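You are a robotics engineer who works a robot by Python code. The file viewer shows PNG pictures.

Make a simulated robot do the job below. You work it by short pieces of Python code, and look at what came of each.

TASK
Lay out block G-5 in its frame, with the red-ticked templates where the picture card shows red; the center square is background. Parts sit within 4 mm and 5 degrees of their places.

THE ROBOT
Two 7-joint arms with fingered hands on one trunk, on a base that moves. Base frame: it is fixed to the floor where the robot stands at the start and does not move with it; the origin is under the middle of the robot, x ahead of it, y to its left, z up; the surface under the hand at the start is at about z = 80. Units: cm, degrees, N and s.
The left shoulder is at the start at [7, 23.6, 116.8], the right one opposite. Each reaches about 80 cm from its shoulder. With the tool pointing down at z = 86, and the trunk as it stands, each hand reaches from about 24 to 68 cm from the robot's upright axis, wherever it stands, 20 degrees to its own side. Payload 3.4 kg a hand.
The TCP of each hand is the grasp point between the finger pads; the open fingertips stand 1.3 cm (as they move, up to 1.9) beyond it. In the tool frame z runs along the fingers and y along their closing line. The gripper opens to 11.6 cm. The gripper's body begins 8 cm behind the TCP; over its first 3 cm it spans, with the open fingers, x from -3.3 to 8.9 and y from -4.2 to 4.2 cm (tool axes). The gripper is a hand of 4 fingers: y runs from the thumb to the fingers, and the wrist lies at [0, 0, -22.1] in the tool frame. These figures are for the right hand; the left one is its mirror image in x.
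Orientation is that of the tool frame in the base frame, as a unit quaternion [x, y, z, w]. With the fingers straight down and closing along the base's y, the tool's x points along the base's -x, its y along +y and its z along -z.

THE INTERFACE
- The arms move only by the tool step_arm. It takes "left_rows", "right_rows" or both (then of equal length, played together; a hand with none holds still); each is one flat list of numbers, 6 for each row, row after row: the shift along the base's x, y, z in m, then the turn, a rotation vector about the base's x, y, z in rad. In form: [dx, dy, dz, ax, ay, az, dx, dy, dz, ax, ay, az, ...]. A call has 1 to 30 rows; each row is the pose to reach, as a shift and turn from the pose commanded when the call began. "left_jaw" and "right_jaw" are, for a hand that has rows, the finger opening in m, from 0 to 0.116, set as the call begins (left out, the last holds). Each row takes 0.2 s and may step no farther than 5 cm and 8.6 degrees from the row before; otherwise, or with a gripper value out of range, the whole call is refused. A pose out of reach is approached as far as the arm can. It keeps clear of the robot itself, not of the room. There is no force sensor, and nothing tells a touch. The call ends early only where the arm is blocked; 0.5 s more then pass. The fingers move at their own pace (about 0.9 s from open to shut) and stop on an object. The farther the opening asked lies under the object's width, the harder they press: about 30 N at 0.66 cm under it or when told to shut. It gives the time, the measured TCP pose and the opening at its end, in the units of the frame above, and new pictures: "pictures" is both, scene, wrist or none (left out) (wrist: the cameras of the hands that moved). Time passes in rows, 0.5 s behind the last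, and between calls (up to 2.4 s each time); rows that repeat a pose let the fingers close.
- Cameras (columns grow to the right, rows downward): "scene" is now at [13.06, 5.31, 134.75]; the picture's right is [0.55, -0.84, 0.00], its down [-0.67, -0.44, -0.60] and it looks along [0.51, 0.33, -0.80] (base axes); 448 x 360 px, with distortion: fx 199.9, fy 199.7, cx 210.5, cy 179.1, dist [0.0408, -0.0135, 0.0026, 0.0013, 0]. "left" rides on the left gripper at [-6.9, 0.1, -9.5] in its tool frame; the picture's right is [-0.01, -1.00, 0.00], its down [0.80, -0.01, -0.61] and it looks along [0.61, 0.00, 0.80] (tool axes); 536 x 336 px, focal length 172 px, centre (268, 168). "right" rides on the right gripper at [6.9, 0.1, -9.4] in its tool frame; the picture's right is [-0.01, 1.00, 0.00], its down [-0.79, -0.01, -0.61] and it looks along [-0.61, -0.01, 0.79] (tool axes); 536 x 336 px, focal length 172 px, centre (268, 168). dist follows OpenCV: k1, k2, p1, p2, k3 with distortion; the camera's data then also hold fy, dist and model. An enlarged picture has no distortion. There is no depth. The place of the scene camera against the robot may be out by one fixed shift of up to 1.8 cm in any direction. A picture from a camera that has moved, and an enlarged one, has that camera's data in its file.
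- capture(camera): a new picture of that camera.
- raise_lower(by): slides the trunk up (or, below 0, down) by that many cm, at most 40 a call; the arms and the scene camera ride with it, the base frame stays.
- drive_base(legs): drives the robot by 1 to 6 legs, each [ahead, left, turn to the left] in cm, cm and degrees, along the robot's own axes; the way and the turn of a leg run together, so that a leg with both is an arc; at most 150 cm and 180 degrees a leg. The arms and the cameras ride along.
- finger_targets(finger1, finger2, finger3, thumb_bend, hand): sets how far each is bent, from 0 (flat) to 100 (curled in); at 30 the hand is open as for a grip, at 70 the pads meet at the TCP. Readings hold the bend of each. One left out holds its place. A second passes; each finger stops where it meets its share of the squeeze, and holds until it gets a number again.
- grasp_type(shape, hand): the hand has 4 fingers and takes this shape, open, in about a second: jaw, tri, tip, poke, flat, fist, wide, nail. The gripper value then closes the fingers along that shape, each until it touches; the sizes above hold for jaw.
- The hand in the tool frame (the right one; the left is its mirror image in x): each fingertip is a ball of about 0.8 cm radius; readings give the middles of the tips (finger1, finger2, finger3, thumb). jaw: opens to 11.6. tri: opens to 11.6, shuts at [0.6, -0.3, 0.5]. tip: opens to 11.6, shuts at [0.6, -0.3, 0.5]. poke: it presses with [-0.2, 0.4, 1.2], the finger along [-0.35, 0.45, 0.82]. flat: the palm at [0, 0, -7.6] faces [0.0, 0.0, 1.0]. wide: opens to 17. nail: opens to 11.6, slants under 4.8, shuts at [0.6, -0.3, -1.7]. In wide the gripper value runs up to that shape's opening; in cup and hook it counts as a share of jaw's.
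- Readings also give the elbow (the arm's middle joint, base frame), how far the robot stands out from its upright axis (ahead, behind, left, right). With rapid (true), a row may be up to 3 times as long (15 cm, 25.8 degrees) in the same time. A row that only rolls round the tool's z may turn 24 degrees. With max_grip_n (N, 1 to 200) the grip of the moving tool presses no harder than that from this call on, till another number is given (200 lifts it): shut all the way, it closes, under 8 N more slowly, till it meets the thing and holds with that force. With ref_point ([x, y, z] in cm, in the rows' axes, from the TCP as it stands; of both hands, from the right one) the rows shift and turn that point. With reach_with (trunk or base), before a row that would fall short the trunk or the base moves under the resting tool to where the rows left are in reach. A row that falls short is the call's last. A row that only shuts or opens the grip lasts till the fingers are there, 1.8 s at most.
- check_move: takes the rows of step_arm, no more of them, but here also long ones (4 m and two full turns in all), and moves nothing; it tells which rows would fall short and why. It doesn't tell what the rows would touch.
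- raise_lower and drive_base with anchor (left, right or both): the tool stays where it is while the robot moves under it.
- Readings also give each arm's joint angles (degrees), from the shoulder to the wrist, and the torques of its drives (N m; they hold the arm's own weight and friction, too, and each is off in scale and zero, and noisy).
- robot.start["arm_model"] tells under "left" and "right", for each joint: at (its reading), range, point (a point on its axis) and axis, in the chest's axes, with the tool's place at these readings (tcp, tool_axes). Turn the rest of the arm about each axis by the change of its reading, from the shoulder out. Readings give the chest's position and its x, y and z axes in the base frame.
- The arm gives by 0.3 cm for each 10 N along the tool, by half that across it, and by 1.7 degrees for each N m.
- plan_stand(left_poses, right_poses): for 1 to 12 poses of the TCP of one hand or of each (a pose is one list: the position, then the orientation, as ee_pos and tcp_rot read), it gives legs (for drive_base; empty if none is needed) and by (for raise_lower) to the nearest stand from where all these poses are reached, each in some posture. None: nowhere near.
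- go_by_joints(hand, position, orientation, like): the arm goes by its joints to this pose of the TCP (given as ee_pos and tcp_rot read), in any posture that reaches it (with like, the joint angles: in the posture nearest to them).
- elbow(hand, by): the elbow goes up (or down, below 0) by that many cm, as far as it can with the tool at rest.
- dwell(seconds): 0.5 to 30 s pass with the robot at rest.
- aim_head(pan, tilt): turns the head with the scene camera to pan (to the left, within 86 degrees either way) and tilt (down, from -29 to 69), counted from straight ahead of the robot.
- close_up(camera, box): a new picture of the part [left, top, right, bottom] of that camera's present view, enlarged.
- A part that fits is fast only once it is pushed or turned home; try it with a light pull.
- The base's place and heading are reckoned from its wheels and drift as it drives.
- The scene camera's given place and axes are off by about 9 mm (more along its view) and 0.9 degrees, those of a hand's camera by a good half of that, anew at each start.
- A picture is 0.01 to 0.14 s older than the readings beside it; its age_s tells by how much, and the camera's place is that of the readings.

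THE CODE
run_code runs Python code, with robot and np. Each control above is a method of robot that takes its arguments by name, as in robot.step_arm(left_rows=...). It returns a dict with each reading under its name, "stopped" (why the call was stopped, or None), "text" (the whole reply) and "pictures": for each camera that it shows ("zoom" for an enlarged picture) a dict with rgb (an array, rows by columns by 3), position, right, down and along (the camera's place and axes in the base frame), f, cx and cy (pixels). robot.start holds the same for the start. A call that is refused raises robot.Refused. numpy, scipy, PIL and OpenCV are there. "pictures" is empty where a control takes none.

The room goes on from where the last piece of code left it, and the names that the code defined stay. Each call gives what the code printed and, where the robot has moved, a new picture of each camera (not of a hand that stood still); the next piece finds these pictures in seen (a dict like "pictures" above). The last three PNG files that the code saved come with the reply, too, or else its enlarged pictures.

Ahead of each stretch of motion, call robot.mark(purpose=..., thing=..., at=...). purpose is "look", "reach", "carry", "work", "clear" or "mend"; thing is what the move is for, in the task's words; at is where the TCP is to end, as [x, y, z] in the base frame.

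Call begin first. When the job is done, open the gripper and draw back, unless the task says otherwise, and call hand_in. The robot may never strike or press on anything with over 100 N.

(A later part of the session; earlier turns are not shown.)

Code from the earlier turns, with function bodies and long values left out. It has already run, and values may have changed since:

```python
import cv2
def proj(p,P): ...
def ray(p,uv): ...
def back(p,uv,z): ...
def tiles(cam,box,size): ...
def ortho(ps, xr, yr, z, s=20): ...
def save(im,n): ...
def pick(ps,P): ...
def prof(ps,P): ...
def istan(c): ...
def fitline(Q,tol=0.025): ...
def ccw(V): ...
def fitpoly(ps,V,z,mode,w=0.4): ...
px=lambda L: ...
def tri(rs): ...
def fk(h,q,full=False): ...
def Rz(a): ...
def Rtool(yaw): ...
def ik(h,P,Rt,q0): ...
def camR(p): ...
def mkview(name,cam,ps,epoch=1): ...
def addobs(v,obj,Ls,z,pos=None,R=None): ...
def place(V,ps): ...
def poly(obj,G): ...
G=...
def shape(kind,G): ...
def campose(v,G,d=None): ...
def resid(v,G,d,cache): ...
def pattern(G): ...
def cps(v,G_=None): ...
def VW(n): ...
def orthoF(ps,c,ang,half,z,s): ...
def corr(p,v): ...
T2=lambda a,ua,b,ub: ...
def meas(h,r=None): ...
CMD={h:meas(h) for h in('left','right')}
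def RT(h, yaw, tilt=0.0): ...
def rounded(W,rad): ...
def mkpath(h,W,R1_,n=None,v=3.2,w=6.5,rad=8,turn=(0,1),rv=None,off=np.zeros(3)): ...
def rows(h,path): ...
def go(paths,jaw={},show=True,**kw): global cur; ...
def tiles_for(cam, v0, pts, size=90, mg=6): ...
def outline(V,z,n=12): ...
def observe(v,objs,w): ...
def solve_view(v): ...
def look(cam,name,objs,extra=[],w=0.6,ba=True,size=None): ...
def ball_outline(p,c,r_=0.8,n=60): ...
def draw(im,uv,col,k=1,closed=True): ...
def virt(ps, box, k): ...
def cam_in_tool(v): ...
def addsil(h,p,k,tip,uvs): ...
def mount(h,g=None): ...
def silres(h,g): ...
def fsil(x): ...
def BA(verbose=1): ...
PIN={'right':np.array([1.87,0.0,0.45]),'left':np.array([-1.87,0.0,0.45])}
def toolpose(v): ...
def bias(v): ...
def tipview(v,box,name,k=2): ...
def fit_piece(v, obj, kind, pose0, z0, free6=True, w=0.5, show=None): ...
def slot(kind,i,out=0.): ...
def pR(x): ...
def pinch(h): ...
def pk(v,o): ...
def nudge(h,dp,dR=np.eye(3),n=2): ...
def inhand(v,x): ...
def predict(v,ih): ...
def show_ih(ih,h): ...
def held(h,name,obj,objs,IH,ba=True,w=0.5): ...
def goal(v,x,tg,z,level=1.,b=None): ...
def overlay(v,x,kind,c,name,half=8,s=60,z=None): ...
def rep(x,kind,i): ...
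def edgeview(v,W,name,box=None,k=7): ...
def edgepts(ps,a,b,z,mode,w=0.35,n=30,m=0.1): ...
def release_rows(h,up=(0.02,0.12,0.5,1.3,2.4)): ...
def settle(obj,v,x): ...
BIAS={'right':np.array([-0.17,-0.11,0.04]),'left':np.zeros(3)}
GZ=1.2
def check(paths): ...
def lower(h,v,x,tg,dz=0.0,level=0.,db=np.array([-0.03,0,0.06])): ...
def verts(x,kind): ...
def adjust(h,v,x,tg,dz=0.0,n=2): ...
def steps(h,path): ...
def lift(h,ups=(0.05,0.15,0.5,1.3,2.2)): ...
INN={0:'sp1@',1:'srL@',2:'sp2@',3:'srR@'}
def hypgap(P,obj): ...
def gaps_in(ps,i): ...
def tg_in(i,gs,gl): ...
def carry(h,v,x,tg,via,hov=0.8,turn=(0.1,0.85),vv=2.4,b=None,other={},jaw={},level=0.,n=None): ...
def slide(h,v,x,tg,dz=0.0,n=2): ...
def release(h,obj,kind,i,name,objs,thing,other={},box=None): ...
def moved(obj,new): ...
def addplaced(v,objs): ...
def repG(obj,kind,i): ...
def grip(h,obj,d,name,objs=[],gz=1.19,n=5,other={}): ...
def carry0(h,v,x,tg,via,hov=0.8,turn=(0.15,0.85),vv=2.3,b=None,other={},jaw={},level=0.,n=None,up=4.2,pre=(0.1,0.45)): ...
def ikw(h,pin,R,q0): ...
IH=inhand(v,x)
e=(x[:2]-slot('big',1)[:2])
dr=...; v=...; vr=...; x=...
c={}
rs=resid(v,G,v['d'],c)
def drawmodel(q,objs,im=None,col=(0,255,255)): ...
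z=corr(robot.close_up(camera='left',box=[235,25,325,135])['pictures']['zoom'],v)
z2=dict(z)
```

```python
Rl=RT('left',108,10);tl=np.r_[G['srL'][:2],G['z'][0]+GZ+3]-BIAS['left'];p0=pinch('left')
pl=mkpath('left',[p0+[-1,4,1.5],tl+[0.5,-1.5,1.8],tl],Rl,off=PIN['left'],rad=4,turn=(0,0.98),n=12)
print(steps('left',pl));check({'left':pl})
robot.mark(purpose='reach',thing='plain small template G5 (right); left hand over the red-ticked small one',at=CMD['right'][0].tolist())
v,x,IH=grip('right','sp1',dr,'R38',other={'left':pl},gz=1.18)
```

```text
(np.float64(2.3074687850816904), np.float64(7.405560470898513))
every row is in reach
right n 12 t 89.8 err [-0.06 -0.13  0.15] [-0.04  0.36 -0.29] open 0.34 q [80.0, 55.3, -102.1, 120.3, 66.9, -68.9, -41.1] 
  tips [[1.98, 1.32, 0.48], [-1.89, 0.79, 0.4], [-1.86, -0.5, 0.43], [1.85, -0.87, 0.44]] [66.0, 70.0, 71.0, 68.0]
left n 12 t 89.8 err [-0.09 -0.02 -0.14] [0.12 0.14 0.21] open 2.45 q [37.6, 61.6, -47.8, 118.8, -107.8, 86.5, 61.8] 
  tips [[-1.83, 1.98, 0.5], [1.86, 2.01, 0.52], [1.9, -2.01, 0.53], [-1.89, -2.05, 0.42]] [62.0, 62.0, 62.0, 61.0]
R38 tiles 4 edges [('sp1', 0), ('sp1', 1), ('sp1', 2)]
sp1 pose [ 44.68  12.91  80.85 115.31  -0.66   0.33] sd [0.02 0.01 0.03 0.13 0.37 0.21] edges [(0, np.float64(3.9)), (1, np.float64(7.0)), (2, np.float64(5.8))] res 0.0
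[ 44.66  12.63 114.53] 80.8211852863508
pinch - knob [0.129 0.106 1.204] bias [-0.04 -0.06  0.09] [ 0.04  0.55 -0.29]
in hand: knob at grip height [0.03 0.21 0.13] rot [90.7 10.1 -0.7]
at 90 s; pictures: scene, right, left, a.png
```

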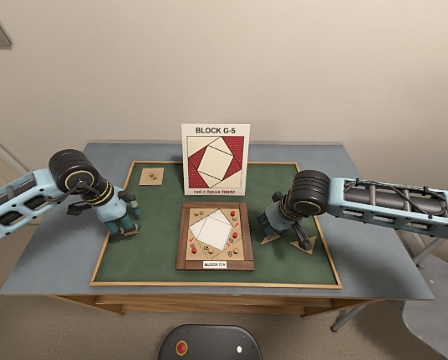

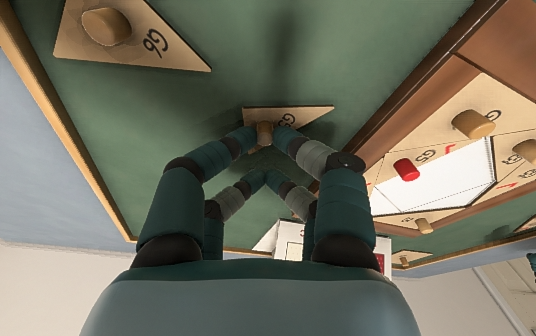

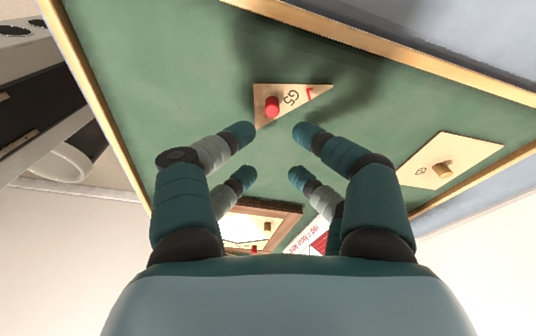

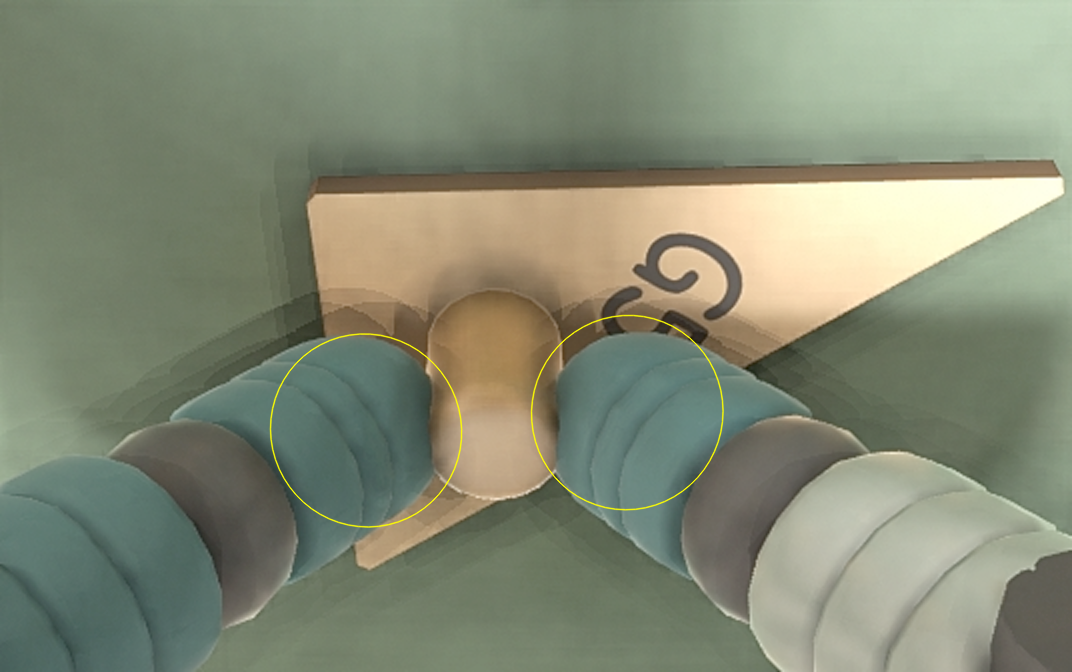

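```python
BIAS['right']=np.array([-0.17,-0.15,0.04]);print(gaps_in(slot('small',0),0))
def carry1(h,v,x,tg,thing,n,turn=(0.08,0.86),hov=0.8,up=4.4,other={}):
    ZP=G['z'][1]+0.3;pin,Rn=goal(v,x,tg,ZP+hov,level=0.,b=BIAS[h])
    P,R=CMD[h];head=[(P+[0,0,u],R) for u in(0.1,0.5)];CMD[h]=head[-1];p0=pinch(h)
    path=head+mkpath(h,[p0+[0,0,up],pin+[0,0,3.0],pin],Rn,off=PIN[h],rad=3,turn=turn,n=n);CMD[h]=(P,R)
    print(steps(h,path));check({h:path})
    robot.mark(purpose='carry',thing=thing,at=(path[-1][0]-[0,0,hov]).tolist())
    return go({h:path,**other})
r=carry1('right',v,x,tg_in(0,.2,.2),'plain small template G5 to the far inner triangle',19,turn=(0.07,0.87))
v,x=held('right','R39','sp1',['mid','inn','bpL@','brR@','srR@','brL@'],IH,w=0.3);rep(x,'small',0);print(gaps_in(x[[0,1,3]],0),bias(v));IH=inhand(v,x)
edgeview(v,verts(x,'small'),'a.png',box=[205,80,355,175],k=7)
```

```text
(array([0.1612596 , 0.15306605]), array([0.02303706, 0.0773697 ]))
(np.float64(1.6996704810255086), np.float64(8.257527907900405))
every row is in reach
right n 21 t 95.1 err [-0.19 -0.05  0.07] [ 0.11 -0.11  0.04] open 0.35 q [81.2, 19.2, -97.3, 86.8, 91.3, -74.3, -146.8] 
  tips [[1.9, 1.32, 0.35], [-1.89, 0.79, 0.4], [-1.86, -0.5, 0.43], [1.95, -1.09, 0.46]] [66.0, 70.0, 71.0, 69.0]
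R39 tiles 18 edges [('mid', 3), ('inn', 0), ('bpL@', 0), ('bpL@', 2), ('brR@', 0), ('brR@', 1), ('brR@', 2), ('srR@', 0), ('srR@', 1), ('srR@', 2), ('brL@', 1), ('brL@', 2)]
sp1 pose [  48.75   29.26   82.79 -141.2    -1.27    2.32] sd [0.01 0.02 0.03 0.13 0.18 0.41] edges [(0, np.float64(3.9)), (1, np.float64(7.0)), (2, np.float64(5.9))] res 0.1
predicted [  48.74   29.26   82.78 -141.97   -0.17    0.37]
in hand: knob at grip height [0.04 0.16 0.11] rot [91.1  9.8  1.5]
off its place: outward past the short leg 0.13, past the long leg -0.24, turn 1.01, top over the paper 1.06, tilt [-1.3  2.3]
(array([0.01241872, 0.07841597]), array([0.29288274, 0.2321959 ])) (array([-0.08659668,  0.0088455 ,  0.00038546]), array([-0.05574395, -0.03421627, -0.0485416 ]))
at 95 s; pictures: scene, right, a.png
```

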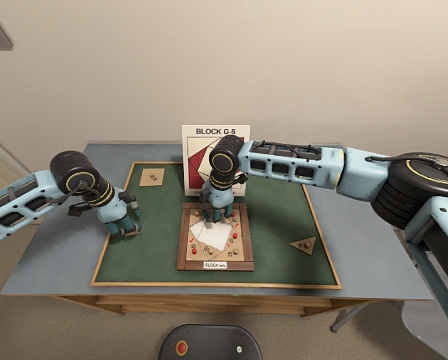

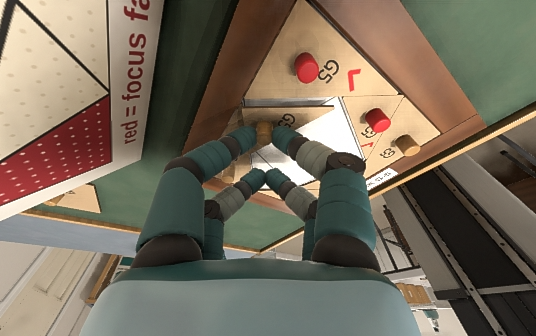

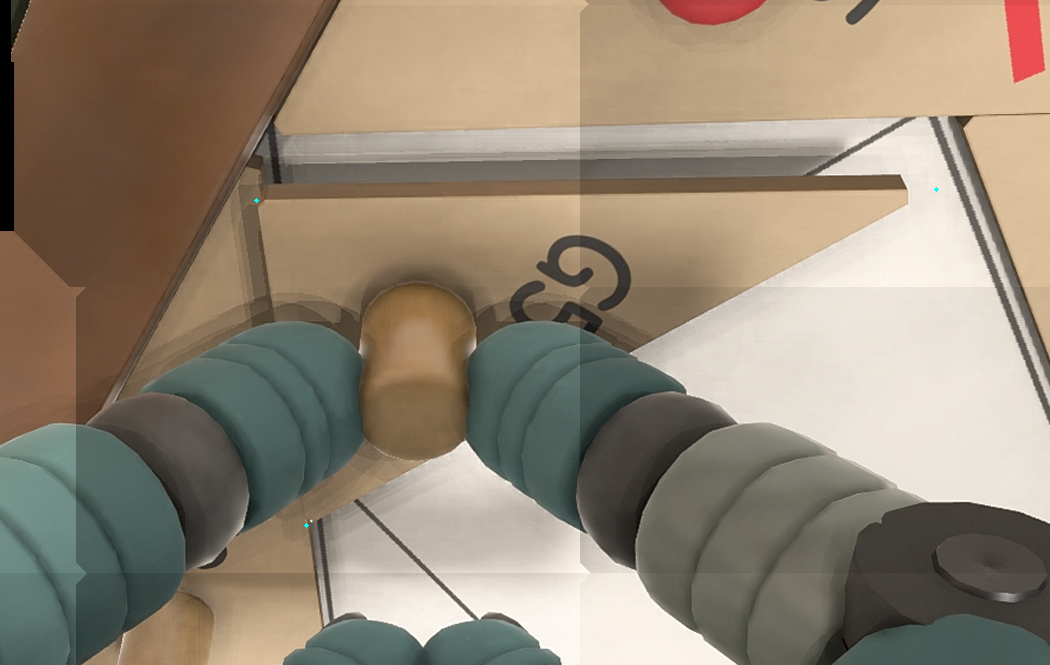

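```python
r=lower('right',v,x,tg_in(0,.15,.15),dz=0.03,level=0.7,db=np.array([0.0,0.03,0.05]))
v,x=held('right','R40','sp1',['mid','inn','bpL@','brR@','srR@'],IH,w=0.25);rep(x,'small',0);print(gaps_in(x[[0,1,3]],0),bias(v));IH=inhand(v,x)
edgeview(v,verts(x,'small'),'a.png',box=[205,80,365,175],k=7)
```

```text
right n 3 t 96.1 err [-0.15 -0.11  0.08] [-0.29  0.31  0.06] open 0.35 q [80.6, 20.3, -97.9, 88.4, 89.4, -72.5, -145.2] 
  tips [[1.9, 1.32, 0.35], [-1.89, 0.79, 0.4], [-1.86, -0.5, 0.43], [1.95, -1.09, 0.46]] [66.0, 70.0, 71.0, 69.0]
R40 tiles 16 edges [('mid', 3), ('inn', 0), ('inn', 2), ('bpL@', 0), ('bpL@', 1), ('bpL@', 2), ('brR@', 0), ('brR@', 1), ('brR@', 2), ('srR@', 0), ('srR@', 1), ('srR@', 2)]
sp1 pose [  48.8    28.97   82.13 -142.08   -0.67    1.26] sd [0.01 0.02 0.03 0.13 0.18 0.41] edges [(0, np.float64(3.9)), (1, np.float64(6.8)), (2, np.float64(5.9))] res 0.1
predicted [  48.8    28.98   82.12 -142.12   -0.73    1.05]
in hand: knob at grip height [0.05 0.16 0.1 ] rot [91.1  9.6  1.6]
off its place: outward past the short leg 0.00, past the long leg 0.02, turn 0.14, top over the paper 0.39, tilt [-0.7  1.3]
(array([0.16529085, 0.16551452]), array([0.00701446, 0.04492623])) (array([-0.00403205, -0.06461088,  0.10454422]), array([-0.3991612 ,  0.3228466 ,  0.04170764]))
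at 96 s; pictures: scene, right, a.png
```

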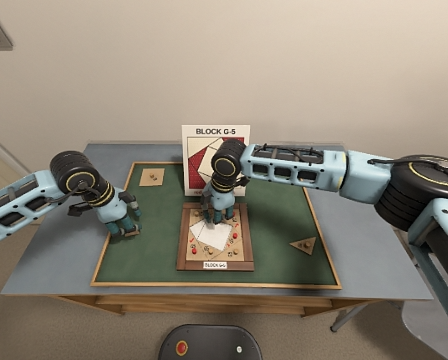

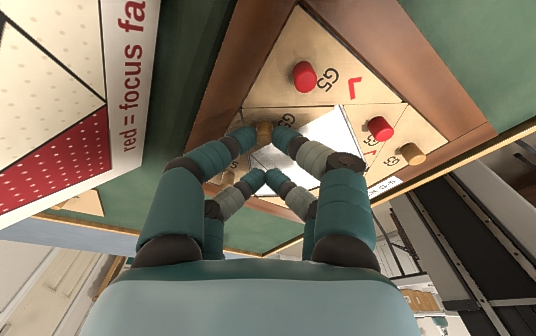

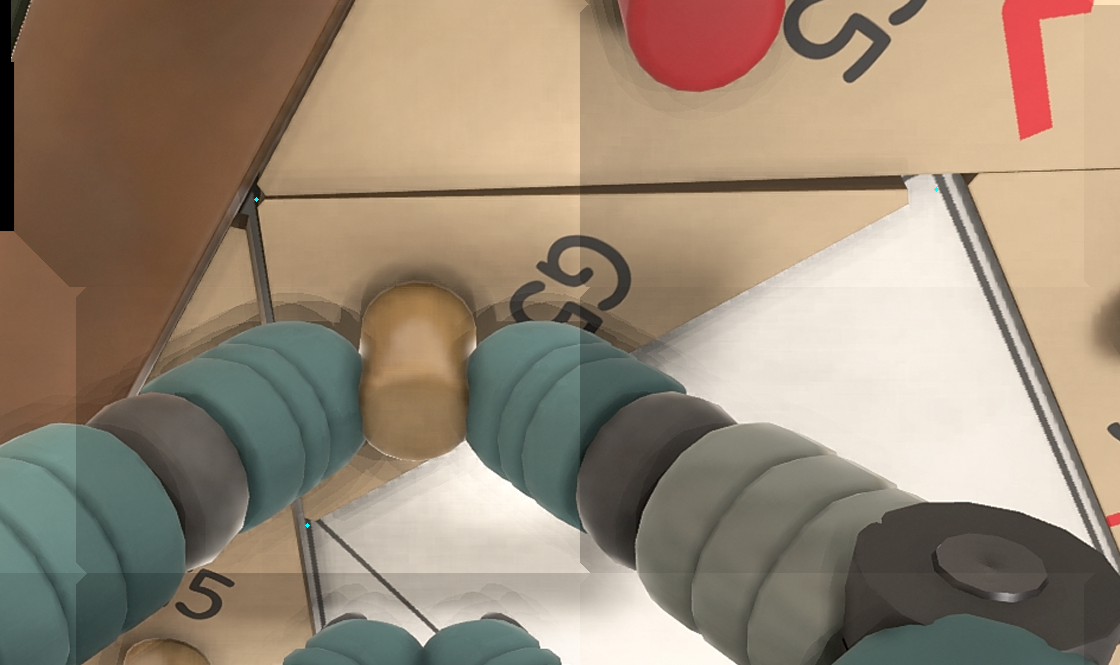

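```python
r=slide('right',v,x,tg_in(0,0.02,-0.07),dz=-0.07)
v,x=held('right','R41','sp1',['mid','inn','bpL@','srR@','bpR@'],IH,w=0.15);rep(x,'small',0);print(gaps_in(x[[0,1,3]],0),bias(v))
xp=predict(v,IH);rep(xp,'small',0)
edgeview(v,verts(x,'small'),'a.png',box=[205,80,365,175],k=7)
```

```text
step [ 0.15  0.03 -0.07]
right n 2 t 96.9 err [-0.08 -0.03  0.17] [-0.29  0.31  0.2 ] open 0.43 q [80.5, 20.1, -97.9, 87.9, 89.4, -72.4, -145.6] 
  tips [[1.9, 1.32, 0.35], [-1.89, 0.79, 0.4], [-1.86, -0.5, 0.43], [1.95, -1.09, 0.46]] [66.0, 70.0, 71.0, 69.0]
R41 tiles 14 edges [('mid', 3), ('inn', 0), ('bpL@', 0), ('bpL@', 1), ('srR@', 0), ('srR@', 1), ('srR@', 2), ('bpR@', 0), ('bpR@', 1), ('bpR@', 2)]
sp1 pose [  48.92   29.04   82.02 -142.12   -0.21   -0.14] sd [0.01 0.02 0.03 0.13 0.18 0.41] edges [(0, np.float64(3.9)), (1, np.float64(6.8)), (2, np.float64(5.5))] res 0.0
predicted [  48.93   29.01   82.02 -142.13   -0.66    1.23]
in hand: knob at grip height [0.01 0.18 0.11] rot [91.4 10.1  0.2]
off its place: outward past the short leg 0.13, past the long leg 0.04, turn 0.10, top over the paper 0.27, tilt [-0.2 -0.1]
(array([0.04314898, 0.04013936]), array([-0.01114645,  0.03124573])) (array([-0.03429568, -0.05595132,  0.06338842]), array([-0.38535621,  0.29800286,  0.13074608]))
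off its place: outward past the short leg 0.12, past the long leg 0.07, turn 0.09, top over the paper 0.27, tilt [-0.7  1.2]
at 97 s; pictures: scene, a.png
```

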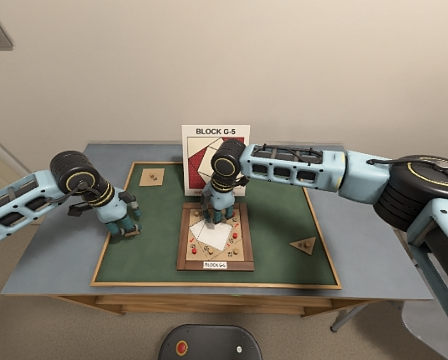

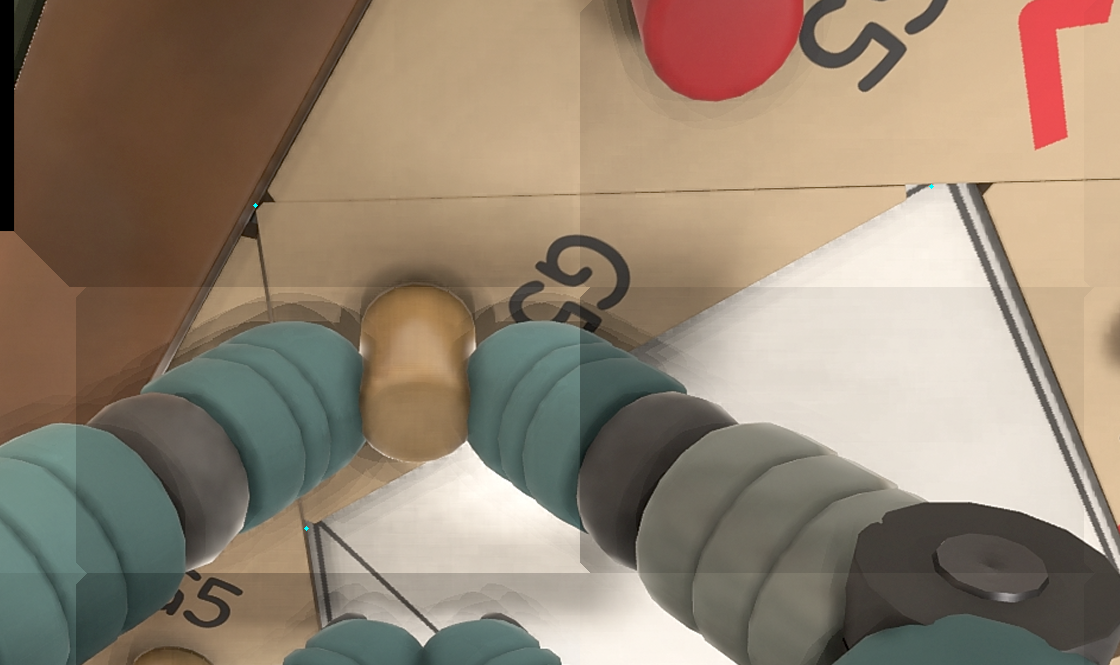

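```python
vl=look('left','L16',['srL','sq']);BA(0);bl=bias(vl)[0];print(bl)
tl=np.r_[G['srL'][:2],G['z'][0]+GZ-0.02]-(bl*0.7+0.3*BIAS['left'])
pl=mkpath('left',[tl],CMD['left'][1],off=PIN['left'],n=5)
v,x=release('right','sp1','small',0,'R42',['mid','inn','bpL@','bpR@','srR@','brL@','sp2@'],'plain small template G5, now in the far inner triangle; left hand down to its knob',other={'left':pl},box=[205,70,365,175])
xb,W=fit_piece(v,'brR','big',G['brR@'],G['z'][2],w=0.15,free6=False);rep(xb,'big',0)
moved('brR@',xb[[0,1,3]]);G['sp1@']=x[[0,1,3]].copy();addplaced(v,['sp1@','brR@']);repG('sp1@','small',0);repG('brR@','big',0)
vl=look('left','L17',['srL','sq']);BA(0);dl=pk(vl,'srL');tipview(vl,[206,85,336,167],'b.png');
```

```text
L16 tiles 10 edges [('srL', 0), ('srL', 1), ('srL', 2), ('sq', 0), ('sq', 1), ('sq', 2), ('sq', 3)]
[-0.11816352 -0.01006217 -0.10690684]
right n 5 t 98.5 err [ 0.02 -0.12  0.11] [-0.19  0.26  0.19] open 2.37 q [82.4, 21.1, -96.1, 89.8, 90.8, -74.9, -144.8] 
  tips [[1.89, 2.08, 0.49], [-1.87, 2.0, 0.42], [-1.91, -2.0, 0.52], [1.87, -1.99, 0.5]] [62.0, 62.0, 62.0, 62.0]
left n 5 t 98.5 err [-0.28  0.04  0.06] [0.12 0.14 0.21] open 2.45 q [34.6, 60.7, -50.0, 116.8, -111.5, 82.4, 60.8] 
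  tips [[-1.83, 1.98, 0.5], [1.86, 2.01, 0.52], [1.9, -2.01, 0.53], [-1.89, -2.05, 0.42]] [62.0, 62.0, 62.0, 61.0]
R42 tiles 14 edges [('mid', 0), ('mid', 3), ('inn', 0), ('inn', 2), ('bpL@', 0), ('bpL@', 1), ('bpL@', 2), ('bpR@', 0), ('bpR@', 1), ('bpR@', 2), ('srR@', 0), ('srR@', 1), ('srR@', 2), ('brL@', 1), ('brL@', 2), ('sp2@', 1), ('sp2@', 2)]
sp1 pose [  48.91   29.06   81.95 -142.09   -0.11    0.15] sd [0.01 0.02 0.04 0.15 0.24 0.53] edges [(0, np.float64(3.9)), (1, np.float64(7.0)), (2, np.float64(5.7))] res 0.0
off its place: outward past the short leg 0.14, past the long leg 0.02, turn 0.14, top over the paper 0.20, tilt [-0.1  0.2]
brR pose [  49.19   24.62   82.03 -175.91   -0.      0.  ] sd [0.   0.01 0.   0.05 0.   0.  ] edges [(0, np.float64(1.3)), (1, np.float64(9.8)), (2, np.float64(1.3))] res 0.8
off its place: outward past the short leg 0.09, past the long leg -0.00, turn 0.02, top over the paper 0.29, tilt [-0.  0.]
sp1@ off its place: outward past the short leg 0.12, past the long leg 0.06, turn 0.20, top over the paper 0.29, tilt [0. 0.]
brR@ off its place: outward past the short leg 0.09, past the long leg -0.00, turn -0.01, top over the paper 0.29, tilt [0. 0.]
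L17 tiles 11 edges [('srL', 0), ('srL', 1), ('srL', 2), ('sq', 0), ('sq', 1), ('sq', 2), ('sq', 3)]
pinch - knob [-0.074 -0.073  1.192] bias [-0.22 -0.09 -0.08] [0.14 0.34 0.17]
at 98 s; pictures: scene, right, left, a.png, b.png
```

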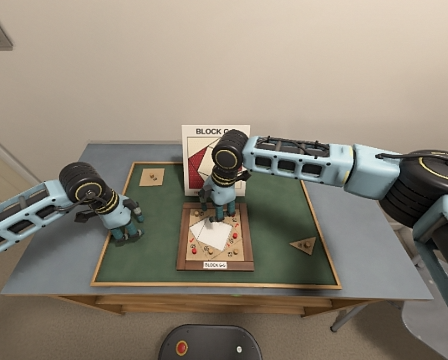

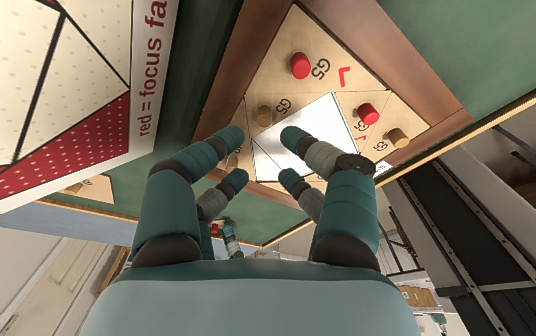

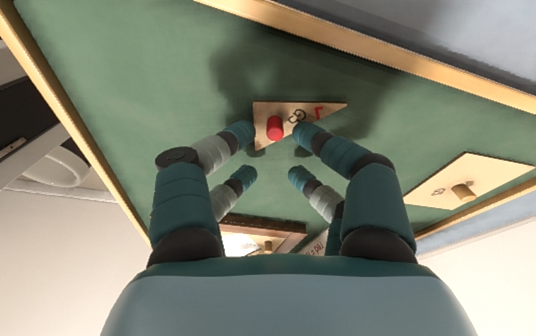

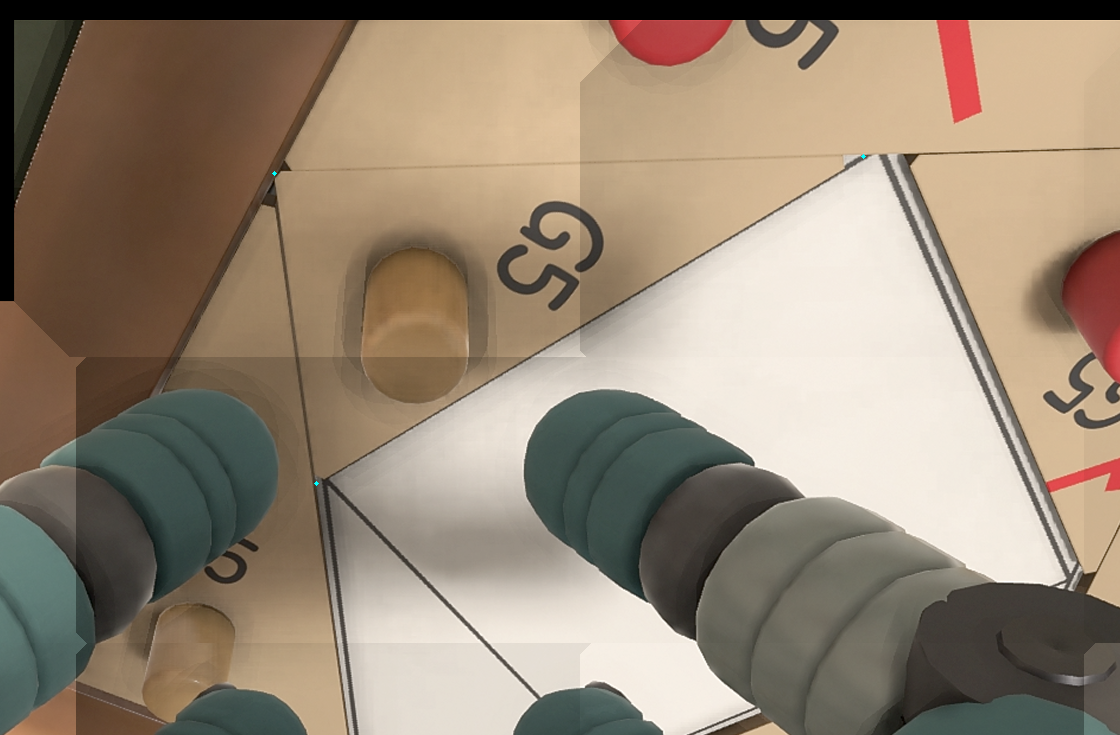

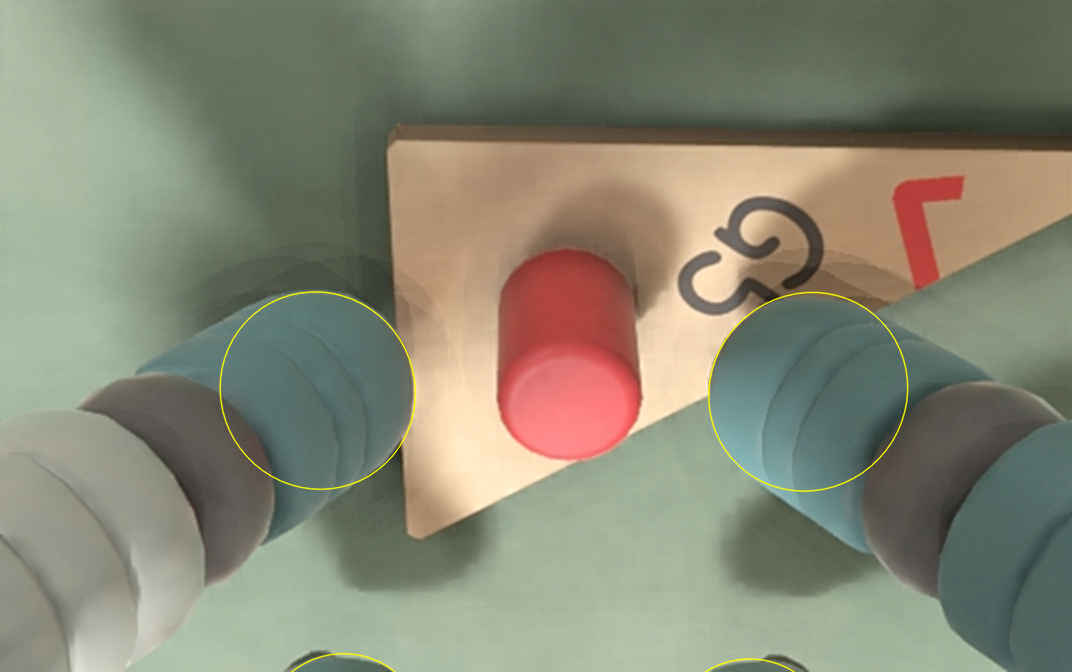

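```python
p0=pinch('right');Rg=RT('right',90,10)
pr=mkpath('right',[p0+[-1,-2,5],(42,7,97)],Rg,off=PIN['right'],rad=5,turn=(0.1,1),n=12)
print(steps('right',pr));check({'right':pr})
robot.mark(purpose='reach',thing='red-ticked small template G5 (left); right hand draws back',at=CMD['left'][0].tolist())
h='left';r=go({h:nudge(h,np.array([0,0,1.18])-dl,n=1),'right':pr},{h:0.0,'right':11.6},max_grip_n=3)
v=look(h,'L18',['srL','sq'],ba=False);v['obs']=[o for o in v['obs'] if o[0]=='sq'];v['d']=np.zeros(6);solve_view(v)
x,W=fit_piece(v,'srL','small',G['srL'],G['z'][0]);pk(v,'srL');IH=inhand(v,x);show_ih(IH,h);tipview(v,[205,85,335,167],'a.png');
```

```text
(np.float64(3.1171900411667965), np.float64(4.125169779387146))
every row is in reach
left n 12 t 102.0 err [-0.27 -0.    0.07] [0.18 0.23 0.2 ] open 0.44 q [34.5, 60.7, -50.0, 116.3, -111.6, 82.2, 60.5] 
  tips [[-1.89, 1.21, 0.49], [1.97, 0.71, 0.39], [1.91, -0.73, 0.46], [-1.91, -1.18, 0.48]] [67.0, 71.0, 71.0, 68.0]
right n 12 t 102.0 err [-0.01 -0.16  0.13] [ 0.06 -0.01  0.08] open 11.56 q [92.6, 73.8, -87.9, 129.5, 98.5, -84.2, -120.6] 
  tips [[1.97, 6.61, 0.5], [-1.91, 6.6, 0.52], [-1.95, -6.67, 0.5], [1.97, -6.47, 0.52]] [30.0, 30.0, 30.0, 30.0]
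L18 tiles 11 edges [('srL', 0), ('srL', 1), ('srL', 2), ('sq', 0), ('sq', 1), ('sq', 2), ('sq', 3)]
srL pose [42.46 54.63 80.84 18.23  0.   -0.03] sd [0.   0.02 0.03 0.12 0.25 0.37] edges [(0, np.float64(3.9)), (1, np.float64(7.0)), (2, np.float64(5.8))] res 0.0
pinch - knob [-0.021 -0.003  1.224] bias [-0.24 -0.09 -0.04] [0.21 0.33 0.21]
in hand: knob at grip height [ 0.04 -0.03  0.18] rot [-90.   -9.7  -0.3]
at 102 s; pictures: scene, right, left, a.png
```

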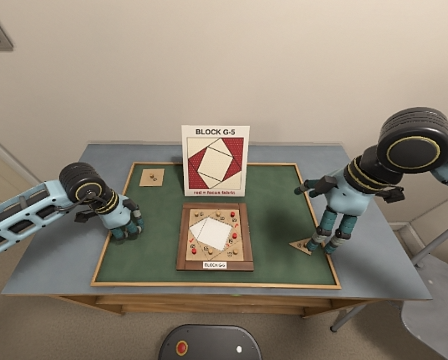

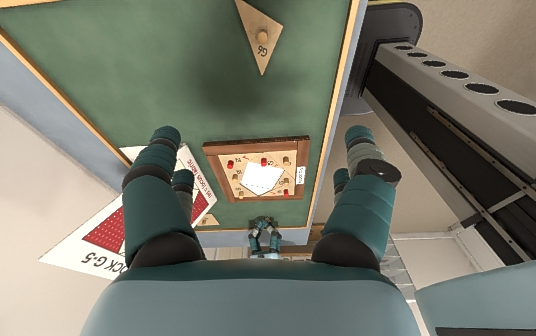

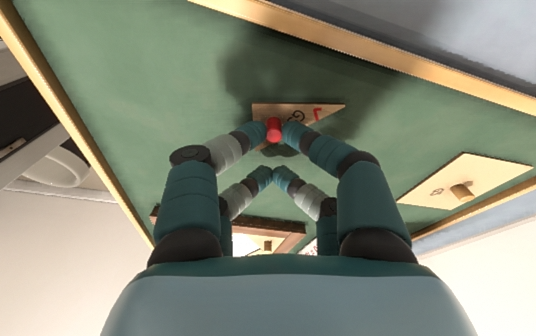

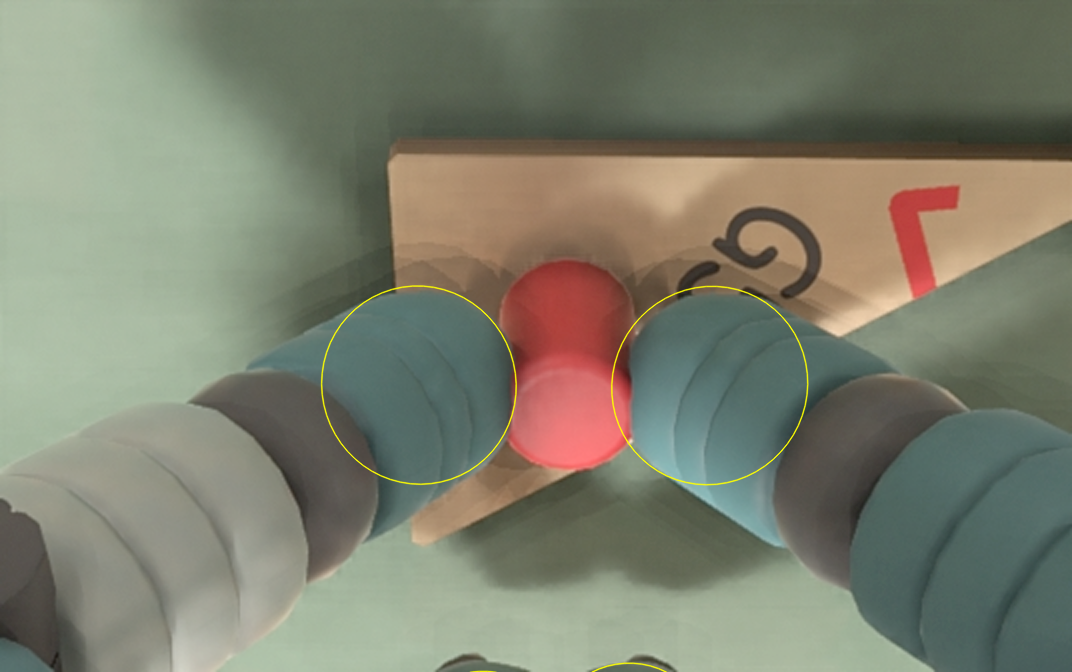

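```python
BIAS['left']=np.array([-0.2,-0.02,-0.06]);print(gaps_in(slot('small',1),1))
r=carry1('left',v,x,tg_in(1,.2,.2),'red-ticked small template G5 to the left inner triangle',14,turn=(0.08,0.86))
v,x=held('left','L19','srL',['mid','inn','bpL@','brL@','srR@','sp1@','sp2@'],IH,w=0.3);rep(x,'small',1);print(gaps_in(x[[0,1,3]],1),bias(v));IH=inhand(v,x)
edgeview(v,verts(x,'small'),'a.png',box=[215,75,375,170],k=7)
```

```text
(array([0.17896629, 0.17463313]), array([0.1492548 , 0.16371775]))
(np.float64(2.443210132885956), np.float64(7.910170132645615))
every row is in reach
left n 16 t 106.4 err [-0.13 -0.19  0.18] [ 0.03 -0.14  0.06] open 0.44 q [54.1, 24.8, -68.1, 101.5, -111.4, 98.3, 12.9] 
  tips [[-1.89, 1.21, 0.49], [1.97, 0.71, 0.39], [1.91, -0.73, 0.46], [-1.91, -1.18, 0.48]] [67.0, 71.0, 71.0, 68.0]
L19 tiles 17 edges [('mid', 0), ('inn', 3), ('bpL@', 0), ('bpL@', 1), ('bpL@', 2), ('brL@', 0), ('brL@', 1), ('brL@', 2), ('srR@', 1), ('srR@', 2), ('sp1@', 0), ('sp1@', 1), ('sp1@', 2), ('sp2@', 0), ('sp2@', 1), ('sp2@', 2)]
srL pose [ 44.01  35.14  83.07 -53.81   3.09   0.56] sd [0.02 0.01 0.03 0.11 0.35 0.19] edges [(0, np.float64(3.8)), (1, np.float64(7.0)), (2, np.float64(5.8))] res 0.2
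predicted [ 43.94  35.09  82.94 -52.42  -0.09   0.1 ]
in hand: knob at grip height [ 0.01 -0.07  0.05] rot [-90.9 -11.3   2.6]
off its place: outward past the short leg -0.13, past the long leg -0.01, turn -1.58, top over the paper 1.32, tilt [3.1 0.6]
(array([0.35422298, 0.22976719]), array([0.12996816, 0.31768893])) (array([-0.16438431, -0.13893278,  0.03607917]), array([0.2835739 , 0.03690723, 0.01431806]))
at 106 s; pictures: scene, left, a.png
```

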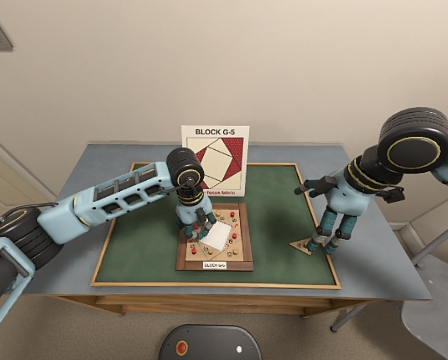

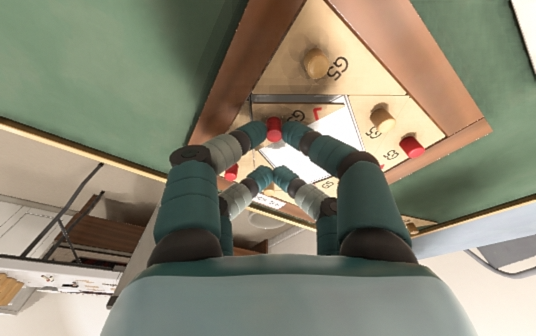

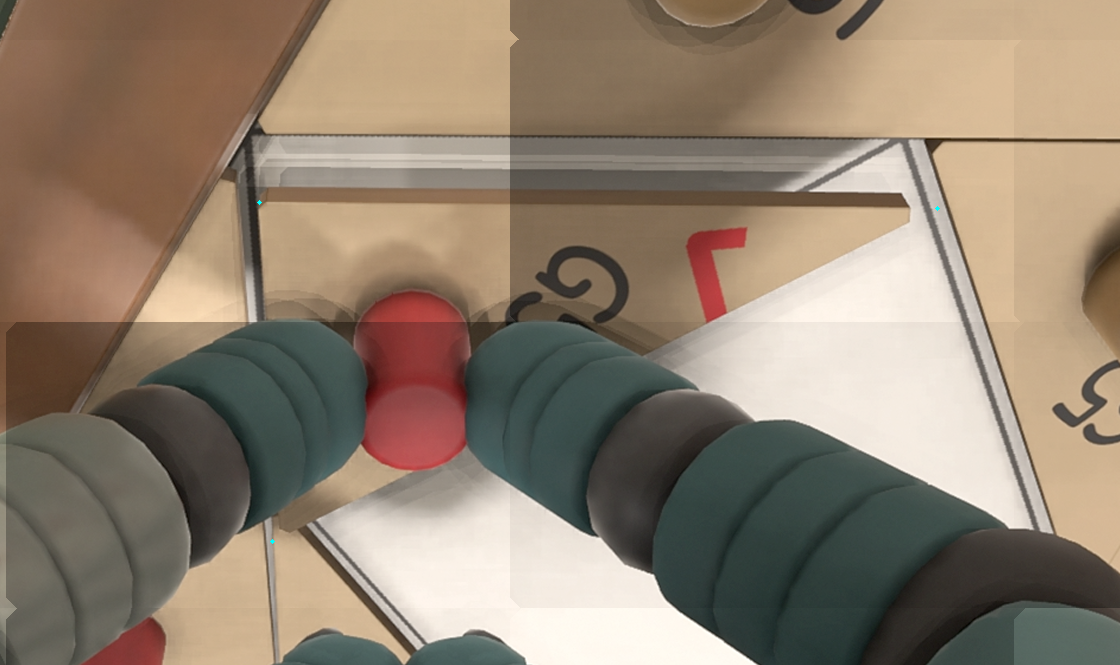

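```python
xp=np.array([43.94,35.09,82.94,-52.42,-0.09,0.1])
def outl(v,Ws,name,box,k=7):
    q=virt(cps(v),box,k);im=(255*(q['rgb']/255.)**0.75).astype(np.uint8)
    for W,col in Ws:
        for i in range(len(W)):
            for s in np.linspace(0,1,25):
                u=proj(q,W[i]+s*(W[(i+1)%len(W)]-W[i]));cv2.circle(im,(int(u[0]),int(u[1])),1,col,-1)
    save(im,name)
outl(v,[(verts(xp,'small'),(0,255,255)),(verts(x,'small'),(255,0,255))],'a.png',[245,95,355,160],10)
```

```text
at 106 s; pictures: a.png
```

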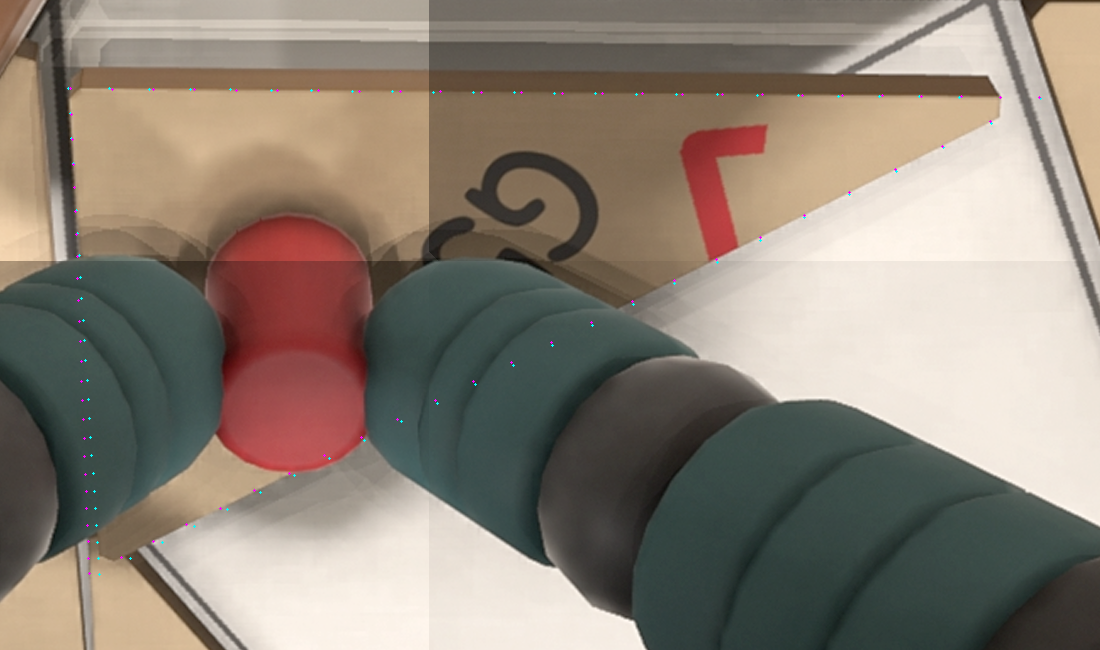

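```python
x=xp;IH=inhand(v,x);rep(x,'small',1);print(gaps_in(x[[0,1,3]],1))
r=lower('left',v,x,tg_in(1,.15,.15),dz=0.03,level=0.,db=np.array([-0.02,0.02,0.0]))
v,x=held('left','L20','srL',['mid','inn','bpL@','brL@','srR@','sp1@','sp2@'],IH,w=0.12);rep(x,'small',1);print(gaps_in(x[[0,1,3]],1),bias(v))
xp=predict(v,IH);rep(xp,'small',1);print(gaps_in(xp[[0,1,3]],1))
outl(v,[(verts(xp,'small'),(0,255,255)),(verts(x,'small'),(255,0,255))],'a.png',[245,95,355,160],10)
```

```text
off its place: outward past the short leg -0.13, past the long leg -0.10, turn -0.19, top over the paper 1.19, tilt [-0.1  0.1]
(array([0.31962607, 0.29937921]), array([0.25018544, 0.28160126]))
left n 3 t 107.3 err [-0.13 -0.23  0.02] [ 0.03 -0.14 -0.14] open 0.43 q [53.4, 25.1, -68.7, 101.0, -112.1, 97.2, 12.2] 
  tips [[-1.89, 1.21, 0.49], [1.97, 0.71, 0.39], [1.91, -0.73, 0.46], [-1.91, -1.18, 0.48]] [67.0, 71.0, 71.0, 68.0]
L20 tiles 19 edges [('mid', 0), ('bpL@', 0), ('bpL@', 1), ('bpL@', 2), ('brL@', 1), ('brL@', 2), ('srR@', 1), ('sp1@', 0), ('sp1@', 1), ('sp1@', 2), ('sp2@', 0), ('sp2@', 2)]
srL pose [ 43.9   35.23  82.05 -52.32  -0.22  -0.07] sd [0.02 0.01 0.03 0.12 0.4  0.19] edges [(0, np.float64(3.9)), (1, np.float64(7.0)), (2, np.float64(5.8))] res 0.0
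predicted [ 43.92  35.23  82.01 -52.36  -0.15   0.08]
in hand: knob at grip height [ 0.06 -0.02  0.16] rot [-90.   -9.8  -0.4]
off its place: outward past the short leg 0.00, past the long leg -0.04, turn -0.10, top over the paper 0.29, tilt [-0.2 -0.1]
(array([0.18322004, 0.17054985]), array([0.19412146, 0.21527781])) (array([-0.19506036, -0.16440657, -0.02840552]), array([ 0.2234362 ,  0.02015245, -0.12545224]))
off its place: outward past the short leg -0.00, past the long leg -0.03, turn -0.14, top over the paper 0.26, tilt [-0.1  0.1]
(array([0.18881496, 0.17288528]), array([0.18352574, 0.20957234]))
at 107 s; pictures: scene, left, a.png
```

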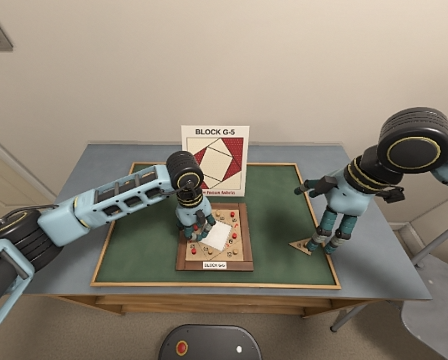

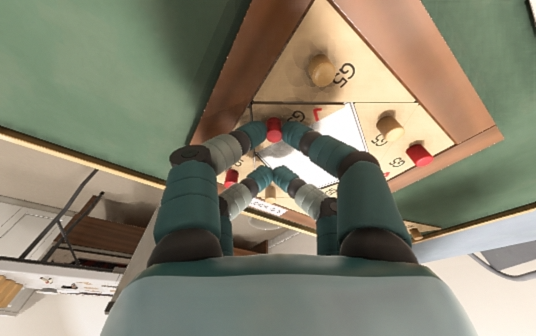

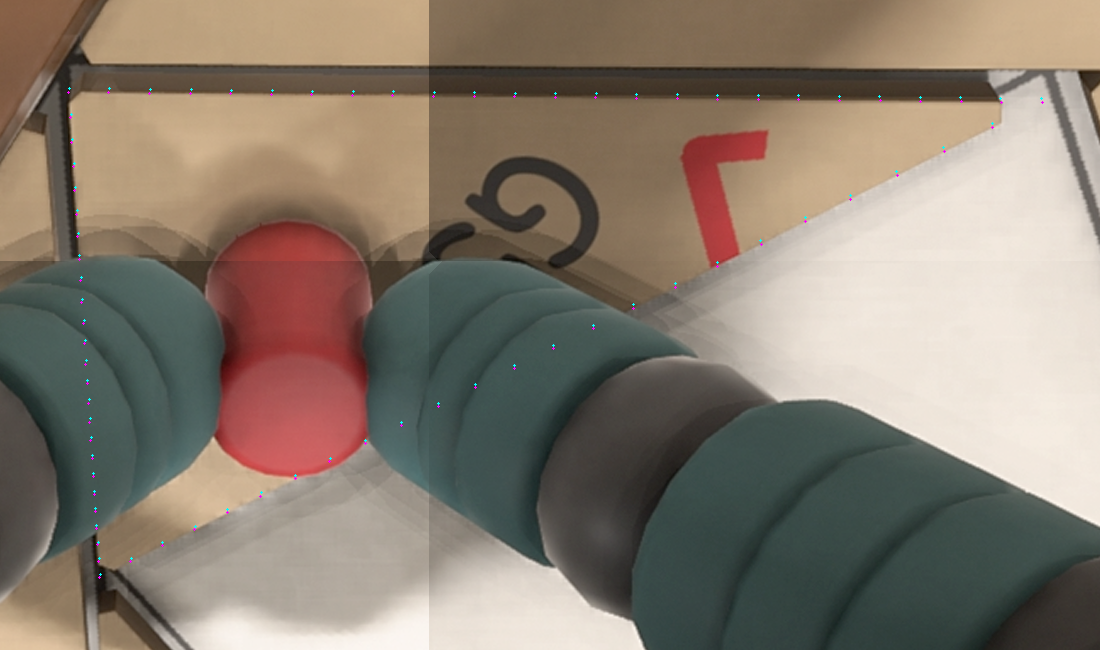

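```python
IH=inhand(v,x)
r=slide('left',v,x,tg_in(1,0.02,0.02),dz=0.03)
v,x=held('left','L21','srL',['mid','inn','srR@','sp1@','sp2@','bpR@'],IH,w=0.12);rep(x,'small',1);print(gaps_in(x[[0,1,3]],1),bias(v))
xp=predict(v,IH);rep(xp,'small',1);print(gaps_in(xp[[0,1,3]],1))
outl(v,[(verts(xp,'small'),(0,255,255)),(verts(x,'small'),(255,0,255))],'a.png',[245,95,355,160],10)
```

```text
step [0.04 0.23 0.03]
left n 2 t 108.0 err [-0.15 -0.26  0.09] [ 0.14 -0.11 -0.24] open 0.43 q [53.4, 25.5, -68.6, 101.1, -112.0, 97.2, 12.0] 
  tips [[-1.89, 1.21, 0.49], [1.97, 0.71, 0.39], [1.91, -0.73, 0.46], [-1.91, -1.18, 0.48]] [67.0, 71.0, 71.0, 68.0]
L21 tiles 12 edges [('mid', 0), ('srR@', 1), ('sp1@', 0), ('sp1@', 1), ('sp1@', 2), ('sp2@', 0), ('sp2@', 2), ('bpR@', 1), ('bpR@', 2)]
srL pose [ 43.95  35.42  82.05 -52.85  -0.89  -0.31] sd [0.02 0.01 0.03 0.12 0.41 0.19] edges [(0, np.float64(3.9)), (1, np.float64(7.0)), (2, np.float64(5.8))] res 0.1
predicted [ 44.    35.48  82.1  -52.29  -0.12  -0.14]
in hand: knob at grip height [ 0.12 -0.03  0.22] rot [-90.7  -9.4  -1.1]
off its place: outward past the short leg 0.12, past the long leg 0.12, turn -0.63, top over the paper 0.29, tilt [-0.9 -0.3]
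(array([0.07395086, 0.02143025]), array([0.02810787, 0.10932396])) (array([-0.14481901, -0.14628578, -0.00117495]), array([ 0.32617412, -0.05138446, -0.19666504]))
off its place: outward past the short leg 0.14, past the long leg 0.20, turn -0.08, top over the paper 0.35, tilt [-0.1 -0.1]
(array([0.03979861, 0.02901399]), array([-0.03739042, -0.01879296]))
at 108 s; pictures: scene, a.png
```

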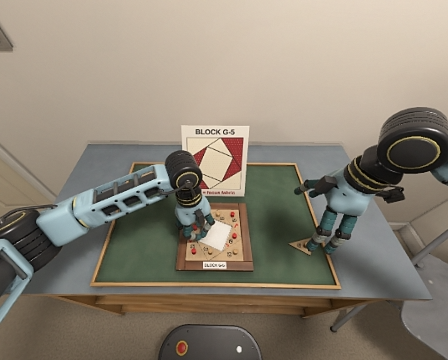

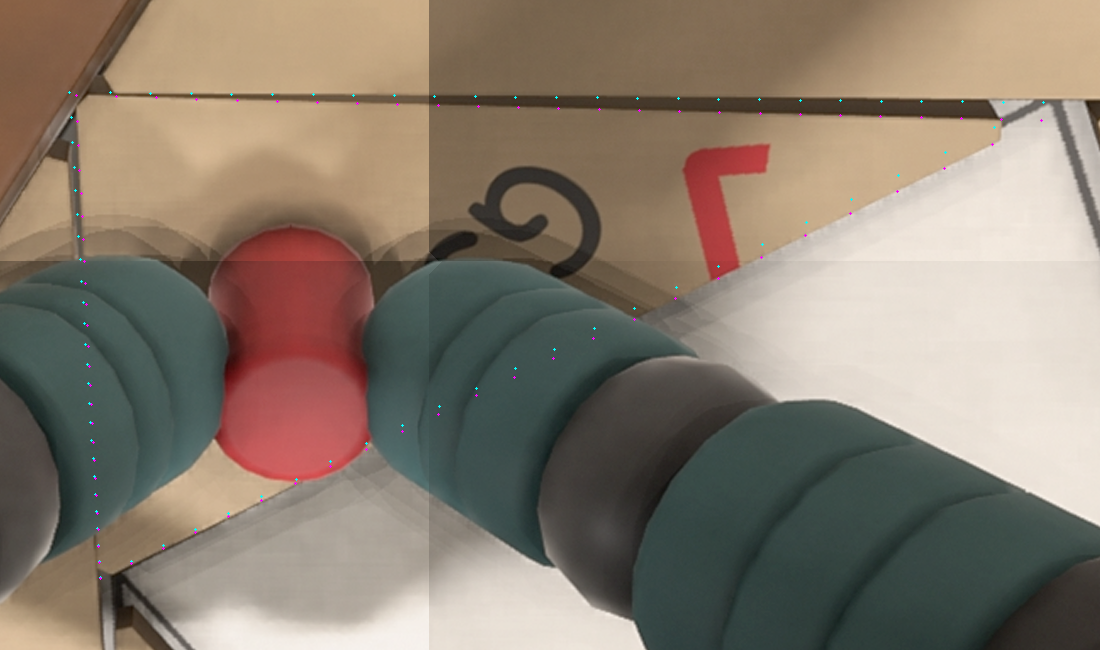

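```python
v,x=release('left','srL','small',1,'L22',['mid','inn','bpL@','brL@','srR@','sp1@','sp2@','bpR@'],'red-ticked small template G5, now in the left inner triangle',box=[215,60,375,170])
G['srL@']=x[[0,1,3]].copy();addplaced(v,['srL@']);repG('srL@','small',1)
def gaps_sq(ps):
    V=place(shape('sq',G),ps);out=[]
    for i in range(4):
        g=np.sort(hypgap(V,INN[i])[0])[:2];out.append(g)
    return np.array(out)
from scipy.optimize import minimize
def best_sq():
    s0=slot('sq',0);s=minimize(lambda d:np.log(np.exp(-60*gaps_sq(s0+d*[1,1,10])).sum())/60,np.zeros(3),method='Nelder-Mead',options=dict(initial_simplex=np.vstack([np.zeros(3),0.05*np.eye(3)]),xatol=1e-4,fatol=1e-6))
    return s0+s.x*[1,1,10]
TS=best_sq();print(TS,TS-slot('sq',0),np.round(gaps_sq(TS),2).tolist(),G['sq'],G['s_sq'])
```

```text
left n 5 t 110.4 err [-0.29 -0.1   0.08] [ 0.03 -0.14 -0.24] open 2.6 q [55.3, 25.6, -67.0, 103.2, -109.7, 100.0, 13.7] 
  tips [[-1.89, 2.02, 0.41], [1.93, 2.06, 0.43], [1.9, -2.04, 0.38], [-1.95, -2.02, 0.44]] [62.0, 62.0, 62.0, 61.0]
L22 tiles 18 edges [('mid', 0), ('inn', 0), ('bpL@', 0), ('bpL@', 1), ('bpL@', 2), ('brL@', 0), ('brL@', 1), ('brL@', 2), ('srR@', 1), ('srR@', 2), ('sp1@', 0), ('sp1@', 1), ('sp1@', 2), ('sp2@', 0), ('sp2@', 1), ('sp2@', 2), ('bpR@', 1), ('bpR@', 2)]
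srL pose [ 43.93  35.4   82.03 -53.07  -0.71  -0.19] sd [0.02 0.01 0.04 0.14 0.57 0.27] edges [(0, np.float64(3.6)), (1, np.float64(7.0)), (2, np.float64(5.8))] res 0.1
off its place: outward past the short leg 0.12, past the long leg 0.09, turn -0.85, top over the paper 0.27, tilt [-0.7 -0.2]
srL@ off its place: outward past the short leg 0.12, past the long leg 0.10, turn -1.05, top over the paper 0.28, tilt [0. 0.]
[ 43.22792651  29.67159546 -18.97398414] [-0.00199272 -0.01848033 -0.44515207] [[0.16, 0.23], [0.16, 0.24], [0.16, 0.22], [0.16, 0.23]] [63.04327859 53.66927381  6.53016729] [7.8690374]
at 110 s; pictures: scene, left, a.png
```

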